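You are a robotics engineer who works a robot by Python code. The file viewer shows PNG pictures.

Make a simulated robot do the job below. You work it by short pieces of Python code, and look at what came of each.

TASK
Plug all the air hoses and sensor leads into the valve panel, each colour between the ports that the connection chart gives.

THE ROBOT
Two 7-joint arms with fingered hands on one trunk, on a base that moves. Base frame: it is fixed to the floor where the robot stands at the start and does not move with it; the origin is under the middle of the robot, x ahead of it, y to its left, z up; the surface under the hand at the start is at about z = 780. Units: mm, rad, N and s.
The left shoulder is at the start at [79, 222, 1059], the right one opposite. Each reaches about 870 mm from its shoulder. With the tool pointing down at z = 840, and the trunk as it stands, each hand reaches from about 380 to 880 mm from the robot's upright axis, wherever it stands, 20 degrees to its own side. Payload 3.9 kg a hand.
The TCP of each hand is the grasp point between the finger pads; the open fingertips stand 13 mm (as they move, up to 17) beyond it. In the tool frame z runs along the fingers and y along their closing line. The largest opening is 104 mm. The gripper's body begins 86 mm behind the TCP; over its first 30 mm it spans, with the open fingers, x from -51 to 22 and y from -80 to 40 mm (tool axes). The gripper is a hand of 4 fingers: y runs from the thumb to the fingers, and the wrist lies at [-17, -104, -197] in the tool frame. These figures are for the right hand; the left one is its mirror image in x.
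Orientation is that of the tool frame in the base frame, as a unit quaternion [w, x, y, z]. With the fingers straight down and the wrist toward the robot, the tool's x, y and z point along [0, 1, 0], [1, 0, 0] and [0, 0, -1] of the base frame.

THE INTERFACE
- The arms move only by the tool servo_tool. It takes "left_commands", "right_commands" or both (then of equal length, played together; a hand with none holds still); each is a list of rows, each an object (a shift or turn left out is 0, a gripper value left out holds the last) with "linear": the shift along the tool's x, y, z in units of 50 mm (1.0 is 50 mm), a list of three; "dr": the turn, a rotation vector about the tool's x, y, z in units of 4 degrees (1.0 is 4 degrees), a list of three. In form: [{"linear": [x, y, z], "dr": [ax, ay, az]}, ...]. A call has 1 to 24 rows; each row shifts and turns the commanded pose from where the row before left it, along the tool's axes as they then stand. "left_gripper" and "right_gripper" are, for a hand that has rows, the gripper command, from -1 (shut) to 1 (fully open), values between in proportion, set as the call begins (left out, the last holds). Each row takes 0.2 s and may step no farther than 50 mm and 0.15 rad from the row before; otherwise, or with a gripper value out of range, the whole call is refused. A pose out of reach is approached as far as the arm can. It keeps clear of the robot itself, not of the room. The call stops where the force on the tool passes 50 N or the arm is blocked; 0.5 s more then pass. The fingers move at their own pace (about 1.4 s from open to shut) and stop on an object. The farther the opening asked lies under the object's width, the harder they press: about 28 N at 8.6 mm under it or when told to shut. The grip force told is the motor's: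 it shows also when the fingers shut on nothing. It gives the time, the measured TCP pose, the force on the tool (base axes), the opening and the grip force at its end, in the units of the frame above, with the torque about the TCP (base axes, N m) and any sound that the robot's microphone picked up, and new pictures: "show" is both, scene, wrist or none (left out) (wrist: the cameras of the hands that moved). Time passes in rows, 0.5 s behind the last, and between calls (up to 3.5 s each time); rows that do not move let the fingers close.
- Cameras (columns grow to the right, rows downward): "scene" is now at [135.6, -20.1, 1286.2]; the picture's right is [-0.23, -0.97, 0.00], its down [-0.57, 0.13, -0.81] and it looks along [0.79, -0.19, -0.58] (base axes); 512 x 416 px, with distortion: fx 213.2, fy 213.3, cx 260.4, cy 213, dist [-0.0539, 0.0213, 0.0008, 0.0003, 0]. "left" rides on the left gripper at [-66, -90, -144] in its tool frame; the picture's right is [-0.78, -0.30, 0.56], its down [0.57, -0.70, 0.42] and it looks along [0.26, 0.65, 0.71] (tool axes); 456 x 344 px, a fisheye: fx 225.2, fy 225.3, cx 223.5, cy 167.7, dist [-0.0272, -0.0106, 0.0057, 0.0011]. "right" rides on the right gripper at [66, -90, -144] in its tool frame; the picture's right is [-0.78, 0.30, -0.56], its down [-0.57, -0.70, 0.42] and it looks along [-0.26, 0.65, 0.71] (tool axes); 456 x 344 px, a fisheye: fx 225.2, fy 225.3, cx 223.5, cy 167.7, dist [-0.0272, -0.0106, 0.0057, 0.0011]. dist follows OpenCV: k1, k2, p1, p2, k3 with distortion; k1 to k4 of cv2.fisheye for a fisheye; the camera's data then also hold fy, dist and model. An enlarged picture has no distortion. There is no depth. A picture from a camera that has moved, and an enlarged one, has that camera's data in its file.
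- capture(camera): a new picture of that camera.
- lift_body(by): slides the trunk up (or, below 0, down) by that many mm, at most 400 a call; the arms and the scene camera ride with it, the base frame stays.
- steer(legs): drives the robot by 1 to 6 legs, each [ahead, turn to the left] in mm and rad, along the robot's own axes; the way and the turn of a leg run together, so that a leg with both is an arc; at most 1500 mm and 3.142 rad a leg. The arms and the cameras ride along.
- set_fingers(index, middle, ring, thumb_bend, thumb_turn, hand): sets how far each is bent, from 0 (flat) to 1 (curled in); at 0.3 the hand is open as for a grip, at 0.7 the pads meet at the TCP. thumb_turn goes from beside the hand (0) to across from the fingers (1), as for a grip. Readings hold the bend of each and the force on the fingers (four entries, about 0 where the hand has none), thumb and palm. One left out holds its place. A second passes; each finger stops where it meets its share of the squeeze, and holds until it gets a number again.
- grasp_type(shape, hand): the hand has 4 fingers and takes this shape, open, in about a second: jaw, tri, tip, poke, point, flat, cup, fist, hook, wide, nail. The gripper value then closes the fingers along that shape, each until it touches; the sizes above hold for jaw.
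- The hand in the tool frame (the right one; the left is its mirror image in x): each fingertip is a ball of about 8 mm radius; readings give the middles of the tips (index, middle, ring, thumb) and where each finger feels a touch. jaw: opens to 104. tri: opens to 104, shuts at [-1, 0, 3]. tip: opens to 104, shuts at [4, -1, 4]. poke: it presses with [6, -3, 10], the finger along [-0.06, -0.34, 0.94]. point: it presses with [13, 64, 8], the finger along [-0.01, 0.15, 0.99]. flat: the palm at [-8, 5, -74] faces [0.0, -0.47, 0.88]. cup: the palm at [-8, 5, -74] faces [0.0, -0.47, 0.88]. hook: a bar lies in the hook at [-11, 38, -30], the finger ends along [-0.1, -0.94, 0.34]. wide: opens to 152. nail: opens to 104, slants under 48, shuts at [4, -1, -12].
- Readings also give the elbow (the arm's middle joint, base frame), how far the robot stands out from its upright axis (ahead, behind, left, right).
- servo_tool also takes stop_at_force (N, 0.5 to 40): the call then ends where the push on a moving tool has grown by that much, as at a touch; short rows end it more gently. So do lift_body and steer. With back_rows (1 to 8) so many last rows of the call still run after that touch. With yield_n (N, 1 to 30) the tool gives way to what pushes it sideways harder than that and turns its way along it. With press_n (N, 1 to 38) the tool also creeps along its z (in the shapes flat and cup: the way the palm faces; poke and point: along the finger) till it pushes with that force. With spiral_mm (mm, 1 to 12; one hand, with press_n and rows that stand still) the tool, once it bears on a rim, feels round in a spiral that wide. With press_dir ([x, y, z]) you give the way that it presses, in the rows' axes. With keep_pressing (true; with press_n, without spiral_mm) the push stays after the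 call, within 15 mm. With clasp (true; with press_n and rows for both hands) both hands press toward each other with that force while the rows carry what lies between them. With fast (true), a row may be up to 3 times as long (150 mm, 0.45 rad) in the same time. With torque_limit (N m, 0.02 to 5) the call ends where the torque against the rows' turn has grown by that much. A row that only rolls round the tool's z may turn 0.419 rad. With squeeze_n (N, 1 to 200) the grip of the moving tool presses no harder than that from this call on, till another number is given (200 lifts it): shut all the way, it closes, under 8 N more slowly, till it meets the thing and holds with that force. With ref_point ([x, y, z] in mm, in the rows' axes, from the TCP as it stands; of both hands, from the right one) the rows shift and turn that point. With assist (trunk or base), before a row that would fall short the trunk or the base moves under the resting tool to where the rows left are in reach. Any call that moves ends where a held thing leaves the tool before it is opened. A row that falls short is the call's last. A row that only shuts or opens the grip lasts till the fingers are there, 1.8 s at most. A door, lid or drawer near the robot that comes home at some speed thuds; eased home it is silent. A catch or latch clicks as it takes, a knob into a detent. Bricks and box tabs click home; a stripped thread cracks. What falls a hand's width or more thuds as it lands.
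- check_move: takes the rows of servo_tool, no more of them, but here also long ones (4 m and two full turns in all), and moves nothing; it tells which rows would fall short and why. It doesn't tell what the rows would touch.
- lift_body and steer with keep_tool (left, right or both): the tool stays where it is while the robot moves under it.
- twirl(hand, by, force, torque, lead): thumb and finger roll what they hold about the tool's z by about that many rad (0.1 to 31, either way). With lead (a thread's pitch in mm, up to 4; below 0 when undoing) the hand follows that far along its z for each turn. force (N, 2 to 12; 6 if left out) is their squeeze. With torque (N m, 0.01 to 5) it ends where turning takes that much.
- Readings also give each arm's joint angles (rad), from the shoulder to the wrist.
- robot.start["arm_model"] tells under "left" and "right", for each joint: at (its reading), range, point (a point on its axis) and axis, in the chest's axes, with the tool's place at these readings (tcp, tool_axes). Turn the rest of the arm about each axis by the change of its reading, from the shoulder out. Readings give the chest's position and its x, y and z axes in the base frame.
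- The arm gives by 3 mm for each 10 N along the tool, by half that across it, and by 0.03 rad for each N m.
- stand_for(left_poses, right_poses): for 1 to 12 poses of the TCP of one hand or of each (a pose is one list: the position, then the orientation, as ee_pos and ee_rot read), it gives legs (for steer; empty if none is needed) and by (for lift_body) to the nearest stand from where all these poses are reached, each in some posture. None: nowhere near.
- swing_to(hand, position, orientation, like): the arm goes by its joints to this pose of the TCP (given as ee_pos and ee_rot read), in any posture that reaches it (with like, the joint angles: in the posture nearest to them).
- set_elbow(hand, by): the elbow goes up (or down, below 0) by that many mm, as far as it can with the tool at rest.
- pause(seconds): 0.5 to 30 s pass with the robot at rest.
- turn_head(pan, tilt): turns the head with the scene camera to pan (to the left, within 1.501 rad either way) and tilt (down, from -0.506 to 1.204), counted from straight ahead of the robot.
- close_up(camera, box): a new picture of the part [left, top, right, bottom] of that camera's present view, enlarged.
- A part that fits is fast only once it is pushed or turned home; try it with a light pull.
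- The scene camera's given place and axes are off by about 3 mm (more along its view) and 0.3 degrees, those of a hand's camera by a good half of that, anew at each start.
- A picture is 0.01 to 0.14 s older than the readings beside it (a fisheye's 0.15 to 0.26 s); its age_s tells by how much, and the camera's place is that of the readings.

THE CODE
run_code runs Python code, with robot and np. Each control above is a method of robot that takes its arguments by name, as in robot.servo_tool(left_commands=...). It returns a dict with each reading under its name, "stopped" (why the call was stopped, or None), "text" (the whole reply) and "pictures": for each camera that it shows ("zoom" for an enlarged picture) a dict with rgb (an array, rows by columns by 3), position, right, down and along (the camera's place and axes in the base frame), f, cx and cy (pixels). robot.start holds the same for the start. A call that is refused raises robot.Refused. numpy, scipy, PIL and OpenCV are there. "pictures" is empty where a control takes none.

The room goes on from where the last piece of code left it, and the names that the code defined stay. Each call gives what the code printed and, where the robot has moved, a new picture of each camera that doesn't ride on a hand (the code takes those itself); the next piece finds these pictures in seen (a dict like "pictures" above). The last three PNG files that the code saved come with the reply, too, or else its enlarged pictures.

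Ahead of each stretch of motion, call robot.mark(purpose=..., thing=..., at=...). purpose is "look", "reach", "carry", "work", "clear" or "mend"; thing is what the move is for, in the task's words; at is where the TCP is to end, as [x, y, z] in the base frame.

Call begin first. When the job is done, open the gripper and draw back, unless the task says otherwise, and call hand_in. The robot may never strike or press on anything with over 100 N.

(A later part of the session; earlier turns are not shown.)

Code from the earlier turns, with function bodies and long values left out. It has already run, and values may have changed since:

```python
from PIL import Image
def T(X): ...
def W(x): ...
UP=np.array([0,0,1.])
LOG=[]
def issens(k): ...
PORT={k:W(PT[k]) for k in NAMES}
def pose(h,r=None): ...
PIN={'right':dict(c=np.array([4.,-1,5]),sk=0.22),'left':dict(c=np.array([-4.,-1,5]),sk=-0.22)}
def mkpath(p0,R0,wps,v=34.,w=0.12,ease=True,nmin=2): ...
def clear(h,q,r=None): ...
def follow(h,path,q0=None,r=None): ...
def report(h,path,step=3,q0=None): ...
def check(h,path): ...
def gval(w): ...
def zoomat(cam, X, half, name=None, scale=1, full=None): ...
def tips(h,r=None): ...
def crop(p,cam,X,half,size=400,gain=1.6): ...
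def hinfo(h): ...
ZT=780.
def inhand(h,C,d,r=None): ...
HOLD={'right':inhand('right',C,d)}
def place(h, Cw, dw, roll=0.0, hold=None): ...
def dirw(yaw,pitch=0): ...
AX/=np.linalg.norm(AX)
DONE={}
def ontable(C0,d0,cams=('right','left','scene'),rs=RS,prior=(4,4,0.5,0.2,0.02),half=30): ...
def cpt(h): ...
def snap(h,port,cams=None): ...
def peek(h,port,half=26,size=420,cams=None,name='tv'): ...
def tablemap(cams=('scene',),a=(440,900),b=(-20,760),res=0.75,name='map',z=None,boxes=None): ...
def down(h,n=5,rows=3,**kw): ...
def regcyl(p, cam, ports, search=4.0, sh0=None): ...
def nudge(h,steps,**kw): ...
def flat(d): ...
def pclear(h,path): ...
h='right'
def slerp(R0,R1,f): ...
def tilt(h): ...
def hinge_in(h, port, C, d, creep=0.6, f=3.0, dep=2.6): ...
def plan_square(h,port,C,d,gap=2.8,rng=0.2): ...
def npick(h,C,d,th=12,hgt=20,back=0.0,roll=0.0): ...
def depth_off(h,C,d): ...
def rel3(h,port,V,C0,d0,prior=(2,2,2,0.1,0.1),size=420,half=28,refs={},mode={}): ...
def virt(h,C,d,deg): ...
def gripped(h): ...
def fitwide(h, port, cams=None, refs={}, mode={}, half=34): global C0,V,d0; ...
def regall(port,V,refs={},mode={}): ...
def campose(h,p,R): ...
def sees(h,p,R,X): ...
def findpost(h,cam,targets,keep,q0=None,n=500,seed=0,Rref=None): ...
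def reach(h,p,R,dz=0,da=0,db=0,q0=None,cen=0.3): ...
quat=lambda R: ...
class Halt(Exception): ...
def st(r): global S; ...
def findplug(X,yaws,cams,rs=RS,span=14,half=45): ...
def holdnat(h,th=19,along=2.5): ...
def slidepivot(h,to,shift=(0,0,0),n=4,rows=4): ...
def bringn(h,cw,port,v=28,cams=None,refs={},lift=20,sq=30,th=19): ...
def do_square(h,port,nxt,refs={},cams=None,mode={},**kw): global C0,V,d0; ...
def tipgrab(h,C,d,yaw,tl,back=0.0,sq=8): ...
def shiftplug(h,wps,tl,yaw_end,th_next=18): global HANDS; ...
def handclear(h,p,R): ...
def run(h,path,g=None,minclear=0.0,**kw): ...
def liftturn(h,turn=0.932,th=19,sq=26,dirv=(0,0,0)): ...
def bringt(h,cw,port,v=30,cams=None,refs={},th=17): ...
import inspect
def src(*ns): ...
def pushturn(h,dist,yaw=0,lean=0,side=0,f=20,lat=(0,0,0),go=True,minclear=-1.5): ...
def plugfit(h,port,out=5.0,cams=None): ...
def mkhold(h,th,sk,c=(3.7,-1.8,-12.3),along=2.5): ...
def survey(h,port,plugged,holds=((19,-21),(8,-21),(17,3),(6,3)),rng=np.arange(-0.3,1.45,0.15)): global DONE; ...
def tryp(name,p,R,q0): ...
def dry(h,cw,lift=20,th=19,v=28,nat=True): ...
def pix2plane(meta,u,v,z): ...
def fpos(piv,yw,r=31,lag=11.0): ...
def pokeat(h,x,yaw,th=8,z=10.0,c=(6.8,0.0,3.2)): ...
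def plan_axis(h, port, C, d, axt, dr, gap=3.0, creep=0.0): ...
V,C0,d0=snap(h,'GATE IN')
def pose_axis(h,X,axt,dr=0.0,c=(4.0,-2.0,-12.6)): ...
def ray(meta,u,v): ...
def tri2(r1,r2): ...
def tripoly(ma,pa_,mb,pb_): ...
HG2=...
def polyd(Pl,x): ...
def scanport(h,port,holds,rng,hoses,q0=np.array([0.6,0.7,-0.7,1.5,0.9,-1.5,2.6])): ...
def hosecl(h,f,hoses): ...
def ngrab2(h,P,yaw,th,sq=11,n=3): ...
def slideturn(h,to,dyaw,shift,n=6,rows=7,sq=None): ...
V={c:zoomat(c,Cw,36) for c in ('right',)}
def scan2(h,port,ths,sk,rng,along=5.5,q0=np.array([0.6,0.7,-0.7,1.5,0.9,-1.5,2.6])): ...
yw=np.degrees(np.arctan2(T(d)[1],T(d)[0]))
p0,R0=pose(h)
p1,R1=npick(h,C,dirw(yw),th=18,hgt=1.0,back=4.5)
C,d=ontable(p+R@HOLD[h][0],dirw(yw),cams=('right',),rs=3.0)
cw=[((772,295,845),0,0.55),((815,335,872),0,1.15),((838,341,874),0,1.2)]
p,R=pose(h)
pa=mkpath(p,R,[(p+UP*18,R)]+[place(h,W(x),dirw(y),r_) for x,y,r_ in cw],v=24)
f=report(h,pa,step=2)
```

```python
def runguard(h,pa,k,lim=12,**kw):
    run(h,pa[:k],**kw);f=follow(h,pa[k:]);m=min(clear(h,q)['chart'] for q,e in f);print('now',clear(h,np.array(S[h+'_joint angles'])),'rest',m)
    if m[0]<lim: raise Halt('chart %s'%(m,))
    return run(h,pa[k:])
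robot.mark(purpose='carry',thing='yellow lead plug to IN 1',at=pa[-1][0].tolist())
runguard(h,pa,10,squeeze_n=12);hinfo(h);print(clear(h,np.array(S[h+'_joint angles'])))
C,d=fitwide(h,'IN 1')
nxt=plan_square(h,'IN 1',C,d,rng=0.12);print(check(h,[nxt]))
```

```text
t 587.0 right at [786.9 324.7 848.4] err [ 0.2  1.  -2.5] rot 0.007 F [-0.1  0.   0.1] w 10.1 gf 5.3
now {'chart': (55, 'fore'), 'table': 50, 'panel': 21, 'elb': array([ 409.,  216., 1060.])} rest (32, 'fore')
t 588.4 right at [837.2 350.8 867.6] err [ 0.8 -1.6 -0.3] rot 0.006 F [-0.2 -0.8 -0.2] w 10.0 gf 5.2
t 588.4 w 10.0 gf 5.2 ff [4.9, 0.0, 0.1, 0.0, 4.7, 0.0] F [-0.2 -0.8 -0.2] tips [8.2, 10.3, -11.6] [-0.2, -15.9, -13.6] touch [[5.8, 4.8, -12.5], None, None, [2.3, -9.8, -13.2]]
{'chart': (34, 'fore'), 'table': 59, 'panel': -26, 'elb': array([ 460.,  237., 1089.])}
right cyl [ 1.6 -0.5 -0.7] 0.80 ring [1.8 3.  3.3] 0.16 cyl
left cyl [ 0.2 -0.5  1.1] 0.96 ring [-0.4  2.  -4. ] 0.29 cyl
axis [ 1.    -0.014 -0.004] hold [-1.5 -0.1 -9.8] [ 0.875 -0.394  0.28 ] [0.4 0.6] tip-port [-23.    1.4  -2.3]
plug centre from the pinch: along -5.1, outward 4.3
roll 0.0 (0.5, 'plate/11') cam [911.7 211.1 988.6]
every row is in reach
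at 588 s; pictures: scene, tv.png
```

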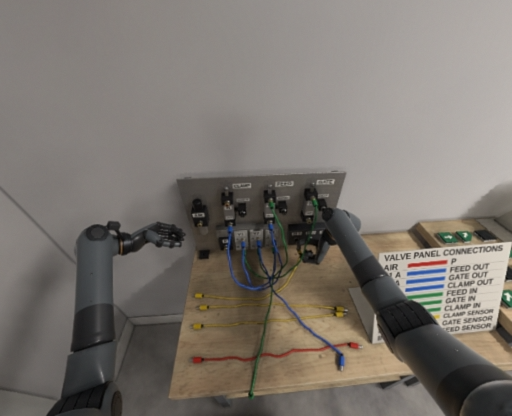

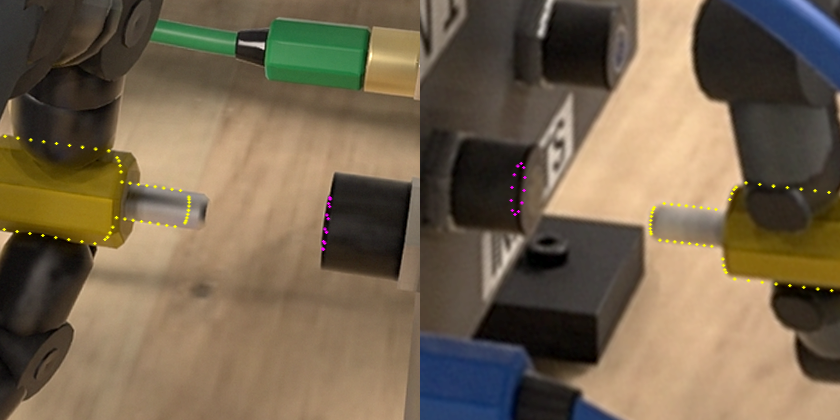

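```python
s=inspect.getsource(regcyl).replace("r0=7.0 if issens(k) else 7.6","r0=7.6").replace("    P=np.array(P);N=np.array(N)","        if issens(k) and (PORT[k]-o)@AX/L>0.12:\n            for a in np.linspace(-1.0,1.0,10): P.append(PORT[k]+AX*0.3+(r0-0.3)*(np.sin(a)*n+np.cos(a)*v));N.append(-AX)\n    P=np.array(P);N=np.array(N)")
exec(s,globals())
SM={'right':'cyl','left':'cyl'}
C,d=rel3(h,'IN 1',V,C+AX*2.5,d,half=30,size=520,mode=SM)
```

```text
right cyl [ 1.6 -0.2 -0.3] 0.95 ring [1.8 3.  3.3] 0.16 cyl
left cyl [-2.7 -1.1  0.5] 0.92 ring [-0.4  2.  -4. ] 0.29 cyl
axis [ 1.    -0.013 -0.004] hold [ 1.6 -1.1 -9.4] [ 0.874 -0.395  0.281] [0.6 0.6] tip-port [-19.8   0.7  -2.4]
plug centre from the pinch: along -1.8, outward 3.8
at 588 s; pictures: tv.png
```

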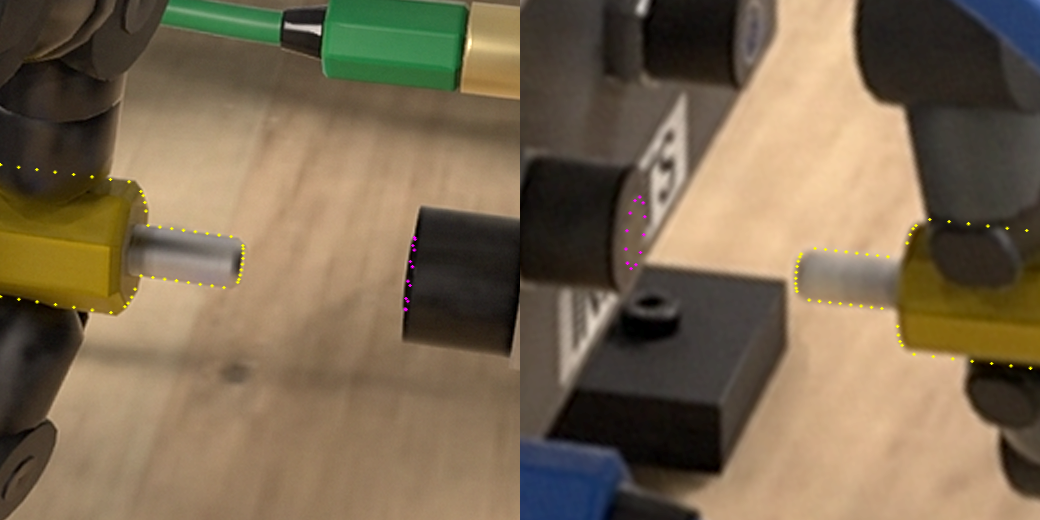

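```python
def goto_mouth(h,port,C,d,axt,dr=0.0,gap=3.0,sq=27,creep=0.0,refs={},mode=None,cams=None):
    global V,C0,d0
    nxt=plan_axis(h,port,C,d,axt,dr,gap=gap,creep=creep);q_=(nxt[0]+AX*(gap+12),nxt[1]);c=handclear(h,*q_);print('at home',c,'cam',T(q_[0]+q_[1]@[68*(1 if h=='right' else -1),-95,-150]),'chart',clear(h,follow(h,[nxt,q_])[-1][0])['chart'])
    if c[0]<1: raise Halt('tight')
    robot.mark(purpose='carry',thing='plug to the mouth of '+port,at=nxt[0].tolist())
    run(h,mkpath(*pose(h),[nxt],v=8,w=0.08),stop_at_force=4,squeeze_n=sq)
    V,C0,d0=snap(h,port,cams);hinfo(h)
    return rel3(h,port,V,C0,d0,refs=refs,mode=(SM if issens(port) else {}) if mode is None else mode,half=22,size=480)
C,d=goto_mouth(h,'IN 1',C,d,(0.87,-0.385,0.325),dr=0.02)
```

```text
at home (5.4, 'plate/11') cam [915.6 209.  987.2] chart (44, 'fore')
t 589.6 right at [854.  352.3 871. ] err [-0.4  1.3  1.5] rot 0.005 F [-0.2 -0.5  0.4] w 8.0 gf 11.8
t 589.6 w 8.0 gf 11.8 ff [10.7, 0.0, 0.0, 0.0, 10.6, 0.0] F [-0.2 -0.5  0.4] tips [8.2, 10.3, -11.6] [0.4, -15.4, -13.4] touch [[6.8, 4.9, -11.7], None, None, [2.6, -9.2, -12.8]]
right cyl [ 3.7 -0.5 -1.3] 0.88 ring [3.9 2.3 2. ] 0.26 cyl
left cyl [-2.3 -0.8  0.4] 0.93 ring [-0.1  2.1 -4. ] 0.28 cyl
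axis [ 0.999 -0.013  0.034] hold [  1.7   1.  -10.4] [ 0.86  -0.414  0.299] [0.6 0.7] tip-port [-4.4  0.9  0.1]
plug centre from the pinch: along -3.1, outward 2.9
at 590 s; pictures: scene, tv.png
```

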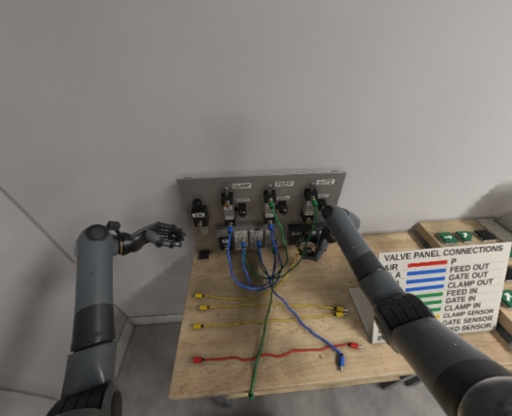

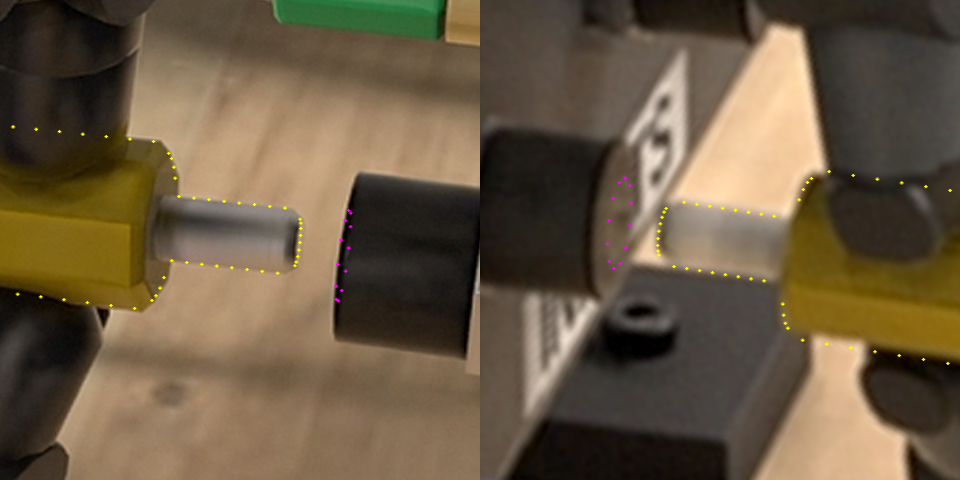

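```python
robot.mark(purpose='work',thing='yellow lead plug into IN 1',at=(pose(h)[0]+AX*16).tolist())
r,lat=hinge_in(h,'IN 1',C,d,creep=0.0,dep=6.0,f=4.0);print(lat);peek(h,'IN 1')
```

```text
moved [ 7.4 -1.4 -2.5] cpt [859.1 337.1 873.3] []
t 590.7 w 8.4 gf 22.8 ff [14.9, 0.0, 0.1, 0.0, 14.9, 0.0] F [-4.2  0.3 -1. ] tips [8.2, 10.3, -11.6] [-0.9, -14.7, -14.1] touch [[5.9, 6.4, -11.3], None, None, [1.5, -8.7, -13.1]]
depth 2.943567039740363
[ 0.  -0.3  0.8]
at 591 s; pictures: scene, tv.png
```

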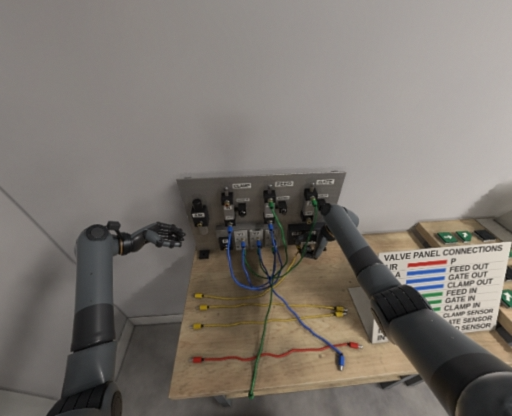

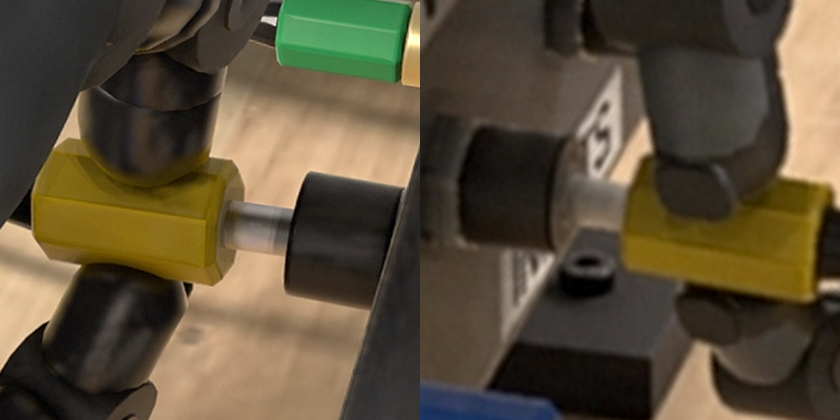

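```python
ok=pushturn(h,13,0,0,2.2,f=20);print(ok,cpt(h));peek(h,'IN 1')
```

```text
[(9.9, 'plate/11'), (7.3, 'plate/11'), (4.7, 'plate/11'), (2.1, 'plate/11'), (-0.5, 'plate/11')] ax in tool [ 0.9 -0.4  0.3]
t 592.2 right at [869.  351.2 869.5] err [-5.4 -0.3 -1.1] rot 0.007 F [-17.9   0.2  -1.7] w 7.2 gf 26.8
[] moved [7.6 0.2 1. ]
t 592.2 w 7.2 gf 26.8 ff [24.5, 0.1, 0.0, 0.0, 24.6, 0.1] F [-17.9   0.2  -1.7] tips [8.2, 10.3, -11.6] [-3.5, -10.8, -15.1] touch [[5.9, 6.5, -13.1], None, None, [-1.9, -7.0, -13.4]]
False [868.7 337.7 870.8]
at 592 s; pictures: scene, tv.png
```

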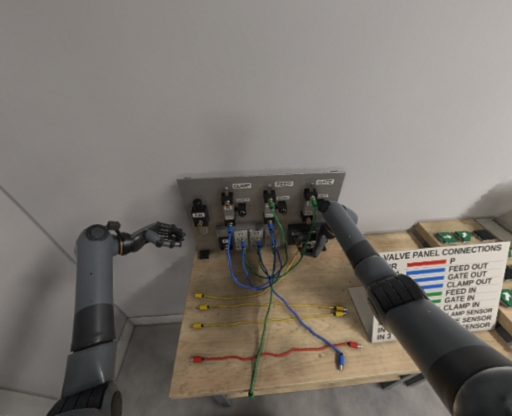

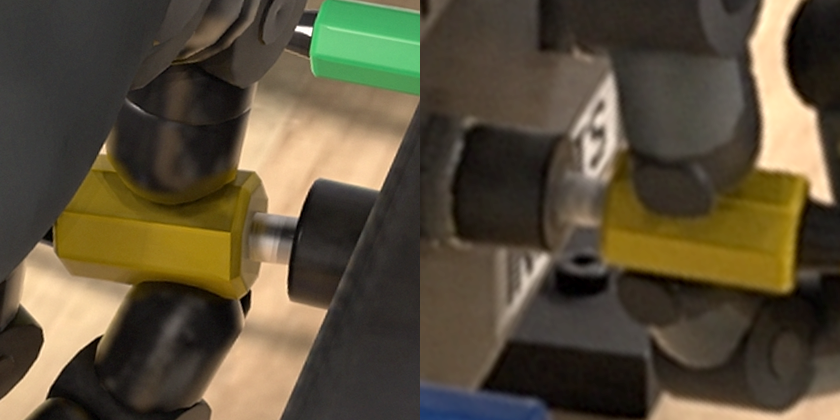

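```python
ok=pushturn(h,4,0,2,3.0,f=10,lat=(0,-0.6,0),minclear=-2.5);print(ok,cpt(h));peek(h,'IN 1')
```

```text
[(5.1, 'plate/11'), (4.2, 'box285/8'), (3.0, 'box285/8')] ax in tool [ 0.9 -0.4  0.4]
t 593.1 right at [872.3 350.5 871.5] err [-1.2 -0.7 -1. ] rot 0.008 F [-19.8   0.2  -5.4] w 6.5 gf 26.7
[] moved [ 3.3 -0.7  2. ]
t 593.1 w 6.5 gf 26.7 ff [25.7, 0.0, 0.0, 0.1, 22.5, 0.0] F [-19.8   0.2  -5.4] tips [8.2, 10.3, -11.6] [-6.3, -10.4, -16.1] touch [[5.6, 5.6, -12.6], None, None, [-2.8, -5.5, -14.5]]
False [872.2 336.1 871. ]
at 593 s; pictures: scene, tv.png
```

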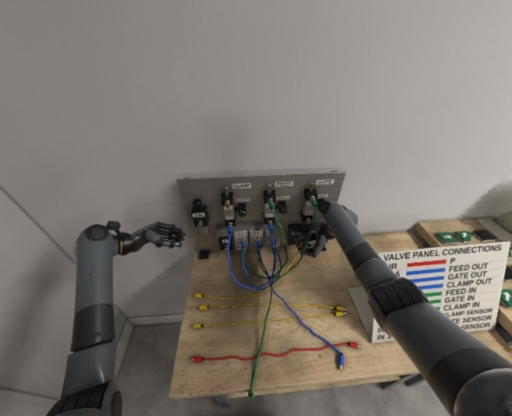

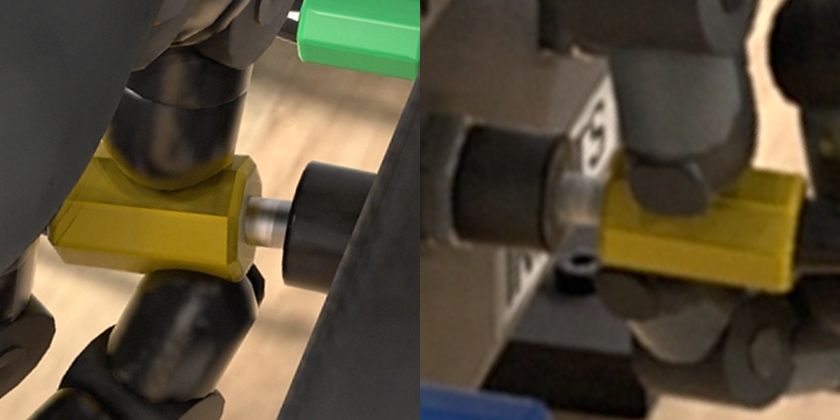

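```python
def lineoff(h,port,sh=(2.0,-0.5,-0.8),r=None):
    r=r or S;F=T(r[h+'_force']);c=T(pose(h,r)[0])+np.cross(F,T(r[h+'_ft_torque']))/(F@F)*1000;B=T(PORT[port])+np.array(sh)+[3.5,0,0]
    return (c+F*(B[0]-c[0])/F[0]-B)[1:]
print(lineoff(h,'IN 1'))
for L in LOG:
    if L['time'] in (484.9,553.3,554.3,561.7,563.0,592.2,453.4):
        pt={484.9:'FEED IN',592.2:'IN 1',453.4:'FEED OUT'}.get(L['time'],'GATE IN');print(L['time'],pt,lineoff(h,pt,r=L),T(L[h+'_force']))
r=nudge(h,[(0.2,1.2,-0.3),(0.4,1.2,-0.3),(0.6,0,0)],stop_at_force=9);print(lineoff(h,'IN 1'));peek(h,'IN 1')
```

```text
[-4.6  1.8]
453.4 FEED OUT [-0.8 -2.9] [-16.3   0.3   1.2]
484.9 FEED IN [-3.1 -0.6] [-14.2  -1.   -2.8]
553.3 GATE IN [-1.9 -0.8] [-20.    1.   -5.6]
554.3 GATE IN [-3.5  2.2] [-23.    2.   -9.5]
561.7 GATE IN [-4.1 -5.1] [-15.2   1.5  -0.4]
563.0 GATE IN [-2.2  4.1] [-11.9   0.7  -4.8]
592.2 IN 1 [-3.  -0.6] [-17.9   0.2  -1.7]
moved [ 1.7 -0.1 -1.4] cpt [875.8 335.9 867.8] []
t 594.1 w 6.5 gf 27.3 ff [26.2, 0.0, 0.0, 0.0, 23.5, 0.0] F [-19.3  -2.   -2.9] tips [8.2, 10.3, -11.6] [-6.3, -10.4, -16.1] touch [[6.1, 5.9, -12.7], None, None, [-4.6, -5.5, -14.6]]
[-3.6 -3.7]
at 594 s; pictures: scene, tv.png
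```

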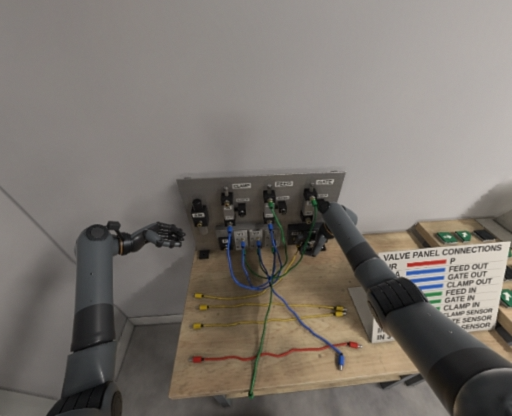

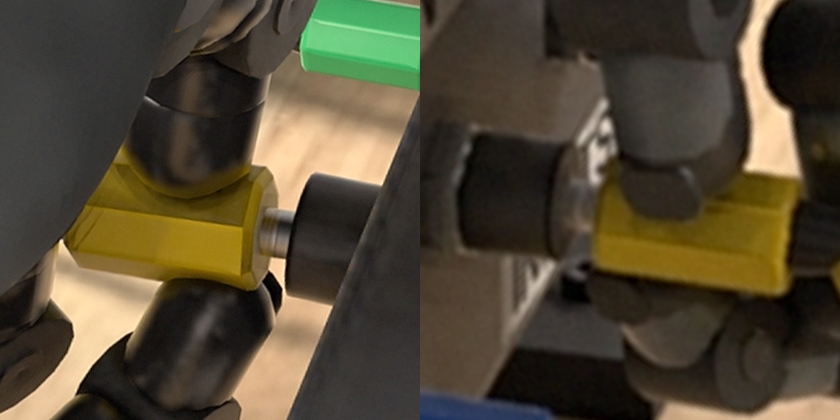

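```python
r=nudge(h,[(0.5,0.8,1.0),(0.8,0.6,0.6),(1.0,0,0)],stop_at_force=9);print(lineoff(h,'IN 1'),handclear(h,*pose(h)));peek(h,'IN 1')
```

```text
moved [3.3 1.4 2.3] cpt [880.1 337.7 873.1] ['heard: snap']
t 595.1 w 7.0 gf 27.0 ff [28.8, 0.1, 0.0, 0.1, 22.3, 0.0] F [-16.5  -3.7  -6.5] tips [8.2, 10.3, -11.6] [-5.2, -10.6, -15.8] touch [[5.8, 6.1, -12.5], None, None, [-3.0, -4.0, -14.9]]
[-1.4  2.6] (-0.9, 'box285/8')
at 595 s; pictures: scene, tv.png
```

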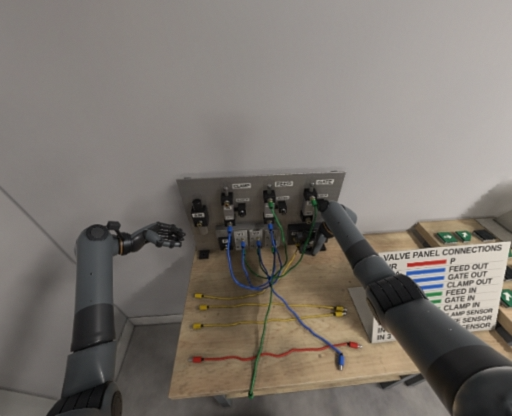

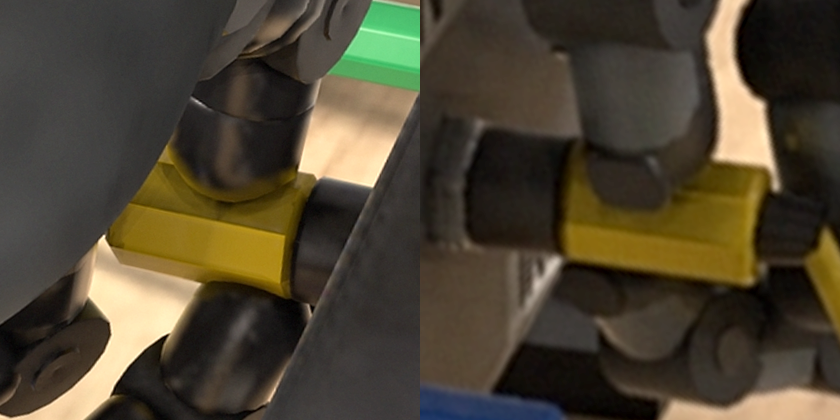

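```python
DONE['IN 1']='y1'
tablemap(cams=('scene',),a=(440,790),b=(140,760),res=0.55)
C2,d2=findplug(W([639,229,ZT+7.5]),[-107],('scene',),rs=3.0,span=5)
C3,d3=findplug(W([621,237,ZT+7.5]),[-90],('scene',),rs=3.0,span=5)
X=W([630,235,788]);im,mb=crop(zoomat('scene',X,70),'scene',X,60,600,1.3);Image.fromarray(im).save('tv2.png')
```

```text
plug [637.3 231.6 787.4] yaw -101.5 pitch -0.3 [0.8]
plug [620.9 239.9 787.4] yaw -88.0 pitch -0.6 [0.8]
at 595 s; pictures: map.png, tv.png, tv2.png
```

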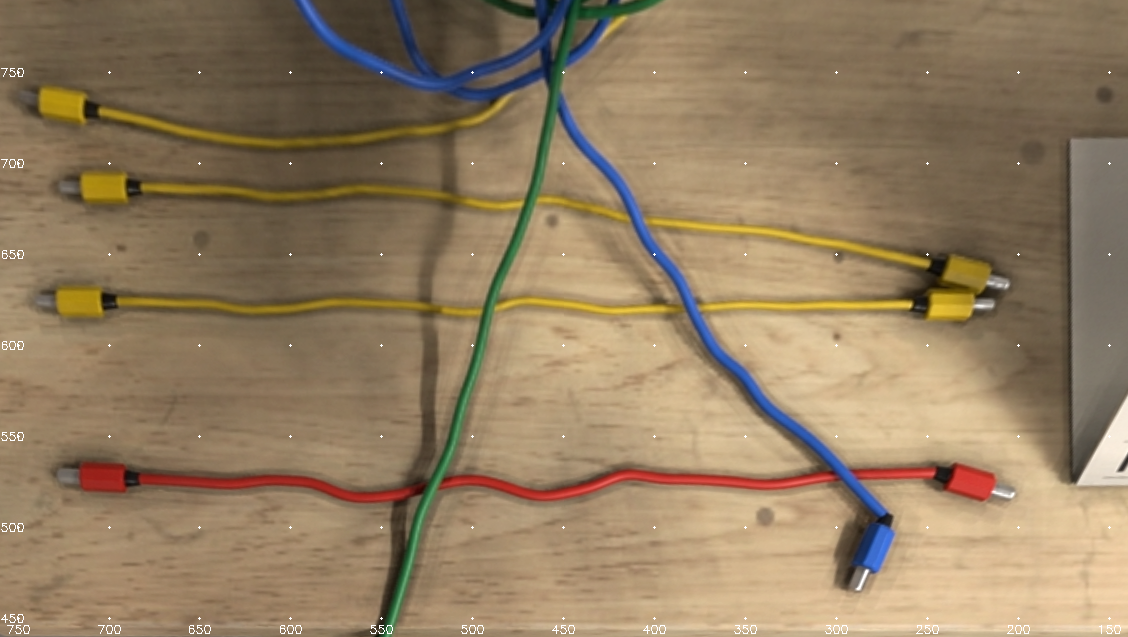

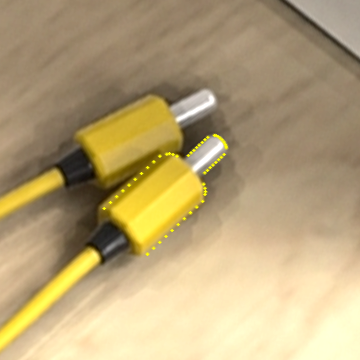

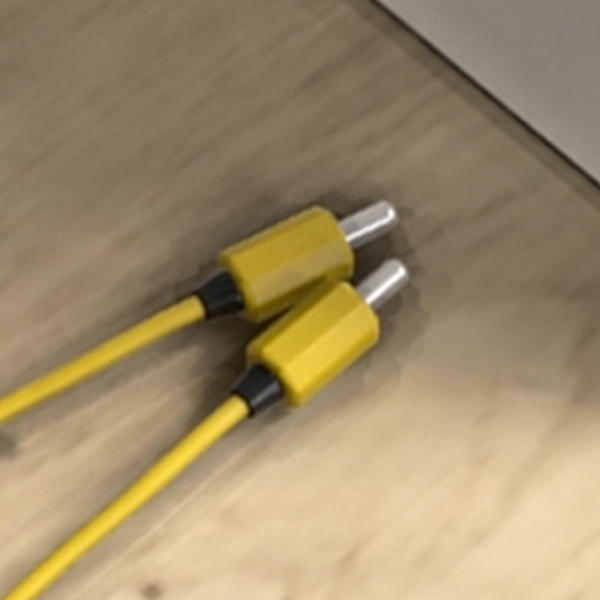

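```python
def pathinfo(h,pa,hoses=()):
    f=follow(h,pa);cl=[clear(h,q) for q,e in f]
    return dict(chart=min(c['chart'][0] for c in cl),table=min(c['table'] for c in cl),panel=pclear(h,pa[2:])[0],hose=min(hosecl(h,f,hoses)) if hoses else None,err=round(max(e for q,e in f)),n=len(pa))
p0,R0=pose(h);pk=pokeat(h,(633,259),0,th=8,z=40)
for v1,k1,v2,k2 in (((790,315,880),0.25,(710,275,865),0.7),((790,300,880),0.35,(720,262,865),0.8),((790,290,880),0.45,(720,255,865),0.85)):
    via=[(p0-AX*26+UP*2,R0),(W(v1),slerp(R0,pk[1],k1)),(W(v2),slerp(R0,pk[1],k2))]
    pa=mkpath(p0,R0,via+[pk]);print(pathinfo(h,pa,(HG2,)),check(h,pa)[:80])
```

```text
{'chart': 34, 'table': 49, 'panel': (28.6, 'GATE SENSOR/11'), 'hose': 13, 'err': 10, 'n': 14} every row is in reach
{'chart': 34, 'table': 49, 'panel': (25.2, 'GATE SENSOR/11'), 'hose': 9, 'err': 10, 'n': 15} every row is in reach
{'chart': 34, 'table': 49, 'panel': (17.6, 'GATE SENSOR/11'), 'hose': 6, 'err': 10, 'n': 16} every row is in reach
at 595 s; pictures: scene
```

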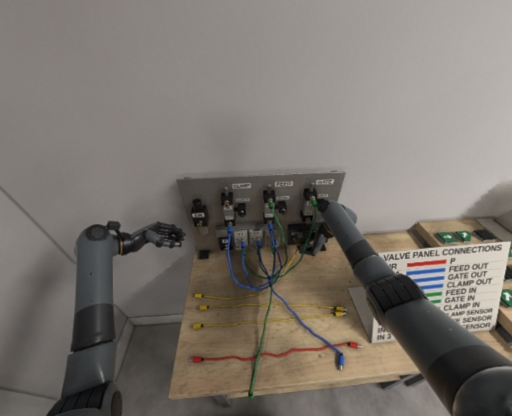

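```python
robot.mark(purpose='clear',thing='yellow lead seated in IN 1',at=(pose(h)[0]-AX*45).tolist())
nudge(h,[(-4,-1,-2.5)])
p0,R0=pose(h);pk=pokeat(h,(633,259),12,th=8,z=40)
robot.mark(purpose='reach',thing='two touching yellow plugs: part them',at=pk[0].tolist())
via=[(p0+W([-22,-11,2]),R0),(W((795,308,882)),slerp(R0,pk[1],0.25)),(W((712,270,865)),slerp(R0,pk[1],0.72))]
pa=[(p0,R0)]+mkpath(p0,R0,via+[pk]);print(pathinfo(h,pa,(HG2,)))
run(h,pa,g=gval(26),squeeze_n=11)
st(robot.grasp_type(shape='poke',hand=h));print(S[h+'_fingertips'][0],tips(h)[0],S[h+'_joint angles'])
X=W([630,245,788]);im,mb=crop(zoomat('right',X,80),'right',X,65,600,1.6);Image.fromarray(im).save('tv2.png')
peek(h,'IN 1',cams=('left',))
```

```text
moved [-0.6  0.  -0.3] cpt [881.7 339.2 867.3] []
t 595.5 w 7.0 gf 26.8 ff [27.0, 0.1, 0.1, 0.1, 25.5, 0.0] F [-9.2 -3.5 -0.6] tips [8.2, 10.3, -11.6] [-5.5, -11.0, -16.1] touch [[5.6, 6.5, -12.8], None, None, [-3.4, -5.8, -15.9]]
{'chart': 23, 'table': 50, 'panel': (23.1, 'IN 1/8'), 'hose': 7, 'err': 0, 'n': 16}
t 601.4 right at [632.  261.2 820.9] err [ 6.1  1.3 -1.4] rot 0.014 F [ 0.2 -0.2 -0.1] w 26.3 gf 0.1
[6.8, -0.5, 1.9] [639.  261.1 820.2] [0.175, 0.632, -0.869, 1.822, 0.045, -1.908, 2.531]
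at 603 s; pictures: scene, tv2.png, tv.png
```

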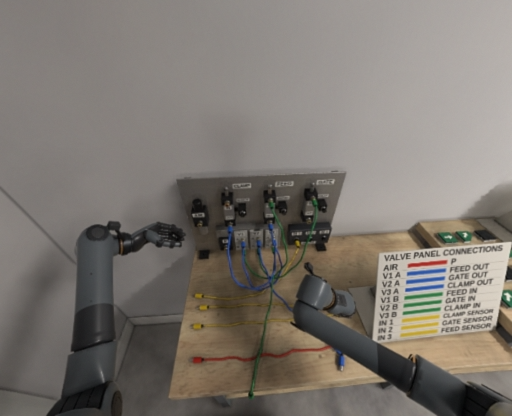

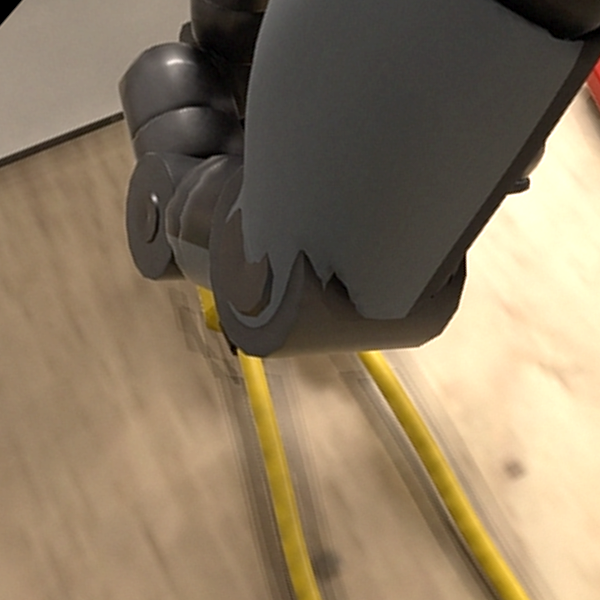

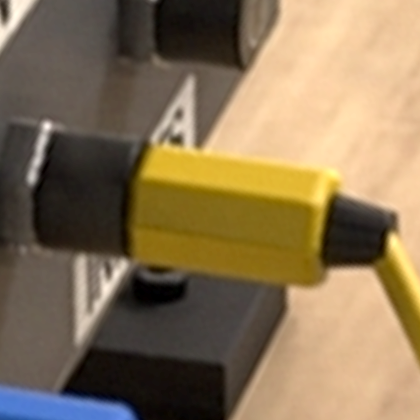

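```python
a2=pix2plane(mb,250,360,ZT+5);a3=pix2plane(mb,369,356,ZT+5);print(a2,a3,pix2plane(mb,305,590,ZT+2.5),pix2plane(mb,510,590,ZT+2.5))
x0=np.array([(a2[0]+a3[0])/2+0.5,259.0]);print(x0)
w=[pokeat(h,x0,12,z=22),pokeat(h,x0,12,z=11.5),pokeat(h,x0+[-14,0],12,z=10.5),pokeat(h,x0+[-35,1],14,z=10.5),pokeat(h,x0+[-56,4],16,z=10.5)]
pb=mkpath(*pose(h),w,v=12);print(pathinfo(h,pb),check(h,pb)[:80])
robot.mark(purpose='work',thing='yellow plug: part it from its neighbour and turn it',at=w[-1][0].tolist())
run(h,pb);hinfo(h)
X=W([615,240,788]);im,mb=crop(zoomat('right',X,90),'right',X,75,600,1.6);im2,ms=crop(zoomat('scene',X,90),'scene',X,75,600,1.3);Image.fromarray(np.hstack([im,im2])).save('tv2.png')
```

```text
[645.6 251.7 785. ] [623. 263. 785.] [658.6 299.5 782.5] [624.8 318.  782.5]
[634.8 259. ]
{'chart': 50, 'table': 21, 'panel': (159.3, 'IN 1/11'), 'hose': None, 'err': 0, 'n': 9} every row is in reach
t 605.3 right at [570.6 264.3 794.4] err [-1.   0.9  1.6] rot 0.005 F [ 0.5 -0.4  0. ] w 0.0 gf 0.1
t 605.3 w 0.0 gf 0.1 ff [0.1, 0.0, 0.1, 0.1, 0.0, 0.0] F [ 0.5 -0.4  0. ] tips [7.3, -0.5, 3.0] [7.4, -2.4, -40.0] touch None
at 605 s; pictures: scene, tv2.png
```

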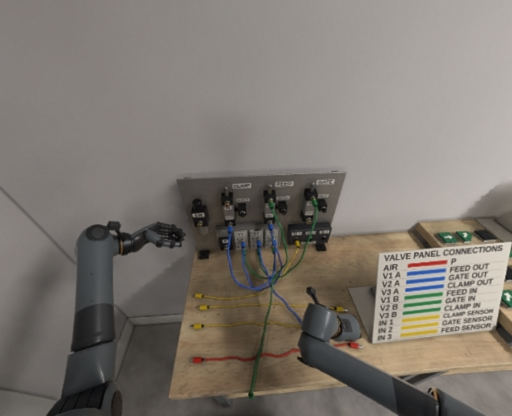

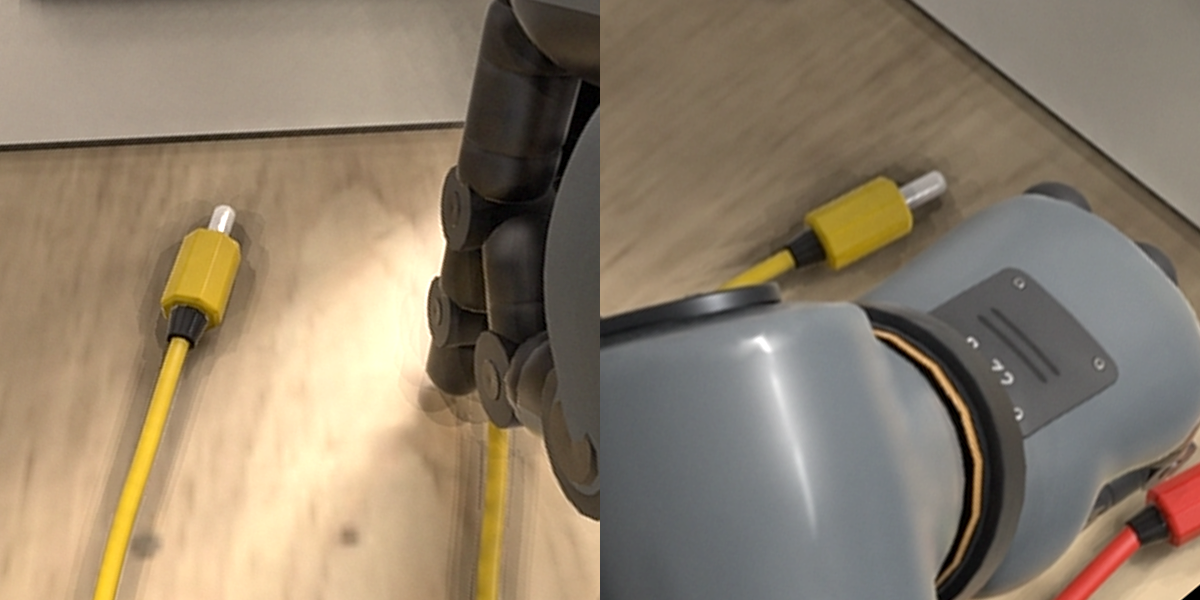

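```python
C2,d2=findplug(W([640,229,ZT+7.5]),[-103],('right',),rs=3.0,span=5)
X=W([575,240,788]);im,ml=crop(zoomat('left',X,90),'left',X,70,600,1.5)
Image.fromarray(im).save('tv2.png');print(tips(h)[0],pix2plane(mb,497,435,ZT+5),pix2plane(mb,490,590,ZT+2.5))
```

```text
plug [639.5 231.9 787.1] yaw -105.0 pitch 0.0 [0.7]
[578.3 264.4 792.4] [573.  278.8 785. ] [581.3 311.6 782.5]
at 605 s; pictures: tv.png, tv2.png
```

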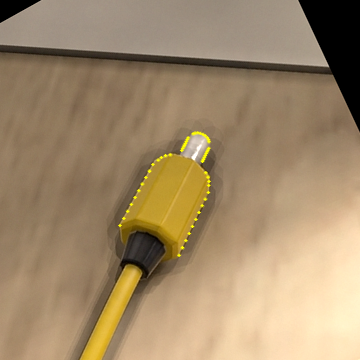

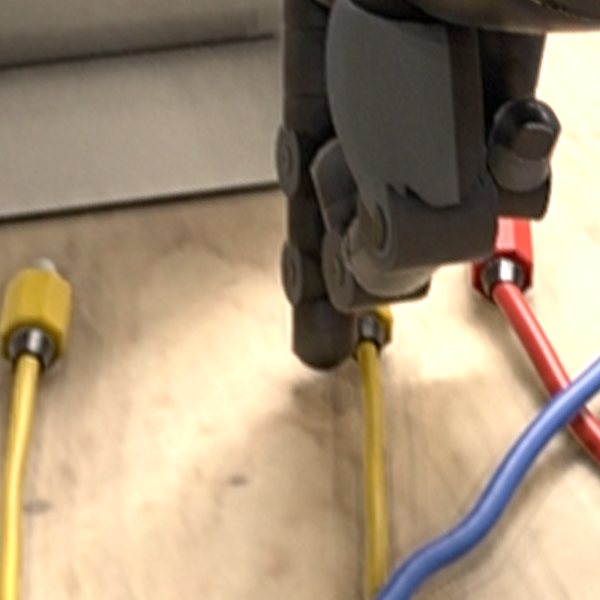

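```python
def flickpath(h,C,d,to,yaw=12,piv=-8,r=28,lag=11.5,z=10.0,pre=()):
    y0=np.degrees(np.arctan2(T(d)[1],T(d)[0]));pv=T(C+piv*flat(d))[:2];x0=fpos(pv,y0,r,lag+3.5)
    w=list(pre)+[pokeat(h,x0,yaw,z=30),pokeat(h,x0,yaw,z=z+1)]+[pokeat(h,fpos(pv,a_,r,lag),yaw,z=z) for a_ in np.linspace(y0+12,to,5)]
    return w
p0,R0=pose(h)
w=flickpath(h,C2,d2,-5,pre=[(p0+W([5,0,18]),R0)])
pb=mkpath(p0,R0,w,v=13);print(pathinfo(h,pb),check(h,pb)[:80])
assert pathinfo(h,pb)['chart']>12
robot.mark(purpose='work',thing='yellow plug: swing its stem towards the panel',at=w[-1][0].tolist())
run(h,pb);hinfo(h)
X=W([625,245,788]);im,mb=crop(zoomat('right',X,100),'right',X,85,600,1.6);im2,ml=crop(zoomat('left',X,100),'left',X,85,600,1.4);Image.fromarray(np.hstack([im,im2])).save('tv2.png')
```

```text
{'chart': 12, 'table': 20, 'panel': (129.5, 'IN 1/11'), 'hose': None, 'err': 0, 'n': 14} every row is in reach
Traceback (most recent call last):
  File "code322", line 8, in <module>
    assert pathinfo(h,pb)['chart']>12
           ^^^^^^^^^^^^^^^^^^^^^^^^^^
AssertionError
at 605 s; pictures: scene
```

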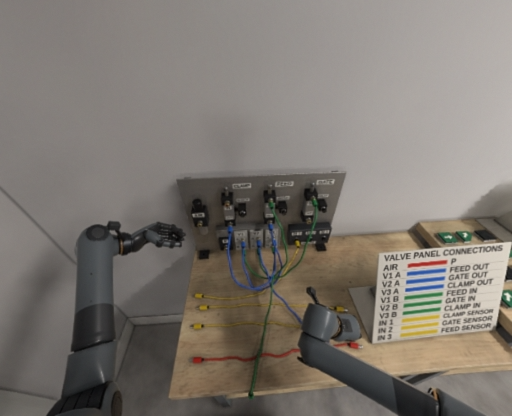

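```python
def pokeat(h,x,yaw,th=8,z=10.0,c=(7.0,-0.3,3.0),roll=-0.13):
    p,R=npick(h,W([x[0],x[1],0]),dirw(yaw),th=th,hgt=0,roll=roll);c=np.array(c)*[1 if h=='right' else -1,1,1];return W([x[0],x[1],ZT+z])-R@c,R
w=flickpath(h,C2,d2,-5,yaw=14,pre=[(p0+W([5,0,18]),R0)])
pb=mkpath(p0,R0,w,v=13);inf=pathinfo(h,pb);ck=check(h,pb);print(inf,ck[:120])
assert inf['chart']>18 and 'every' in ck
robot.mark(purpose='work',thing='yellow plug: swing its stem towards the panel',at=w[-1][0].tolist())
run(h,pb);hinfo(h)
X=W([625,245,788]);im,mb=crop(zoomat('right',X,100),'right',X,85,600,1.6);im2,ml=crop(zoomat('left',X,100),'left',X,85,600,1.4);Image.fromarray(np.hstack([im,im2])).save('tv2.png')
```

```text
{'chart': 17, 'table': 15, 'panel': (130.5, 'IN 1/11'), 'hose': None, 'err': 0, 'n': 14} every row is in reach
Traceback (most recent call last):
  File "code323", line 5, in <module>
    assert inf['chart']>18 and 'every' in ck
           ^^^^^^^^^^^^^^^^^^^^^^^^^^^^^^^^^
AssertionError
at 605 s; pictures: scene
```

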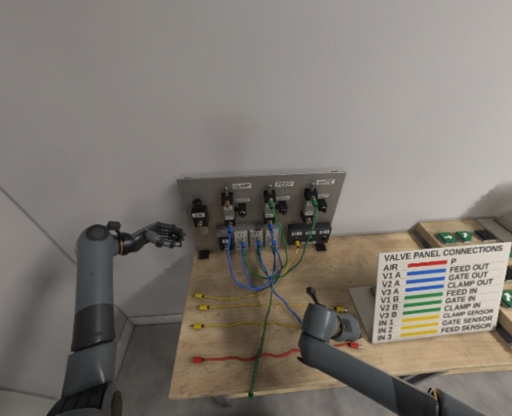

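```python
robot.mark(purpose='work',thing='yellow plug: swing its stem towards the panel',at=w[-1][0].tolist())
run(h,pb);hinfo(h)
X=W([625,245,788]);im,mb=crop(zoomat('right',X,100),'right',X,85,600,1.6);im2,ml=crop(zoomat('left',X,100),'left',X,85,600,1.4);Image.fromarray(np.hstack([im,im2])).save('tv2.png')
```

```text
t 608.6 right at [659.4 225.  791.5] err [-1.6 -1.2 -0.3] rot 0.008 F [-0.3 -0.7  0.3] w 0.0 gf 0.1
t 608.6 w 0.0 gf 0.1 ff [0.1, 0.0, 0.0, 0.1, 0.0, 0.0] F [-0.3 -0.7  0.3] tips [7.3, -0.5, 3.0] [7.4, -2.4, -40.0] touch None
at 609 s; pictures: scene, tv2.png
```

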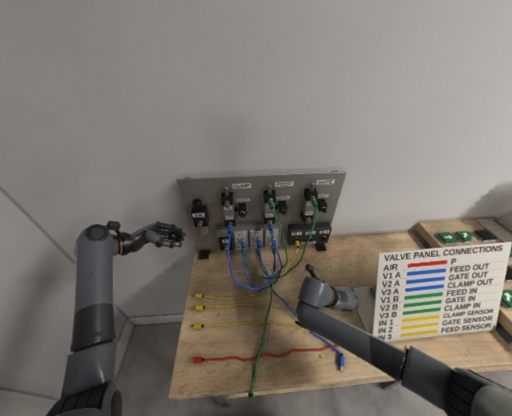

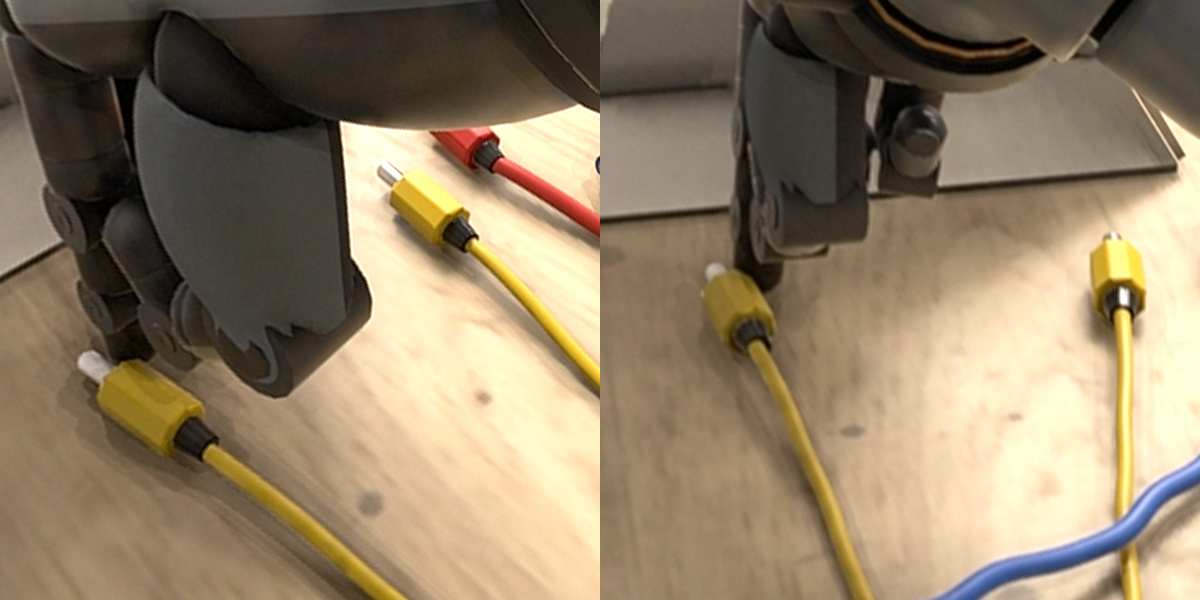

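```python
C2,d2=findplug(W([673,243,ZT+7.5]),[-72],('right',),rs=3.0,span=6)
C3,d3=findplug(W([567,242,ZT+7.5]),[-100],('right',),rs=3.0,span=8)
f0=tips(h)[0][:2];u=T(flat(d2))[:2];print('finger along',(f0-T(C2)[:2])@u,'lat',np.cross(u,f0-T(C2)[:2]))
def rollpath(C,d,deg,Rq=60,al=20,lag=11,n=5,yaw=14,z=10.0):
    y0=np.degrees(np.arctan2(T(d)[1],T(d)[0]));Qc=T(C-Rq*flat(d))[:2];return [pokeat(h,fpos(Qc,a_,Rq+al,lag),yaw,z=z) for a_ in np.linspace(y0+3,y0+deg,n)]
w=rollpath(C2,d2,34);pb=mkpath(*pose(h),w,v=11);print(pathinfo(h,pb,(HG2,)))
robot.mark(purpose='work',thing='yellow plug: swing its stem towards the panel',at=w[-1][0].tolist())
run(h,pb);hinfo(h)
X=W([700,260,788]);im,mb=crop(zoomat('right',X,100),'right',X,85,600,1.6);im2,ml=crop(zoomat('left',X,100),'left',X,85,600,1.4);Image.fromarray(np.hstack([im,im2])).save('tv2.png')
```

```text
plug [675.6 244.4 787.4] yaw -80.9 pitch -0.1 [0.8]
plug [567.5 245.7 787.1] yaw -101.8 pitch -0.4 [0.6]
finger along 18.052143250577885 lat -11.462588569989013
{'chart': 46, 'table': 15, 'panel': (90.9, 'IN 1/11'), 'hose': -3, 'err': 0, 'n': 6}
t 610.1 right at [707.5 238.  790.3] err [ 2.1 -0.1 -1.5] rot 0.008 F [-0.1  0.3 -1. ] w 0.0 gf 0.0
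t 610.1 w 0.0 gf 0.0 ff [0.3, 0.0, 0.0, 0.1, 0.1, 0.0] F [-0.1  0.3 -1. ] tips [7.3, -0.5, 3.0] [7.4, -2.4, -40.0] touch None
at 610 s; pictures: scene, tv.png, tv2.png
```

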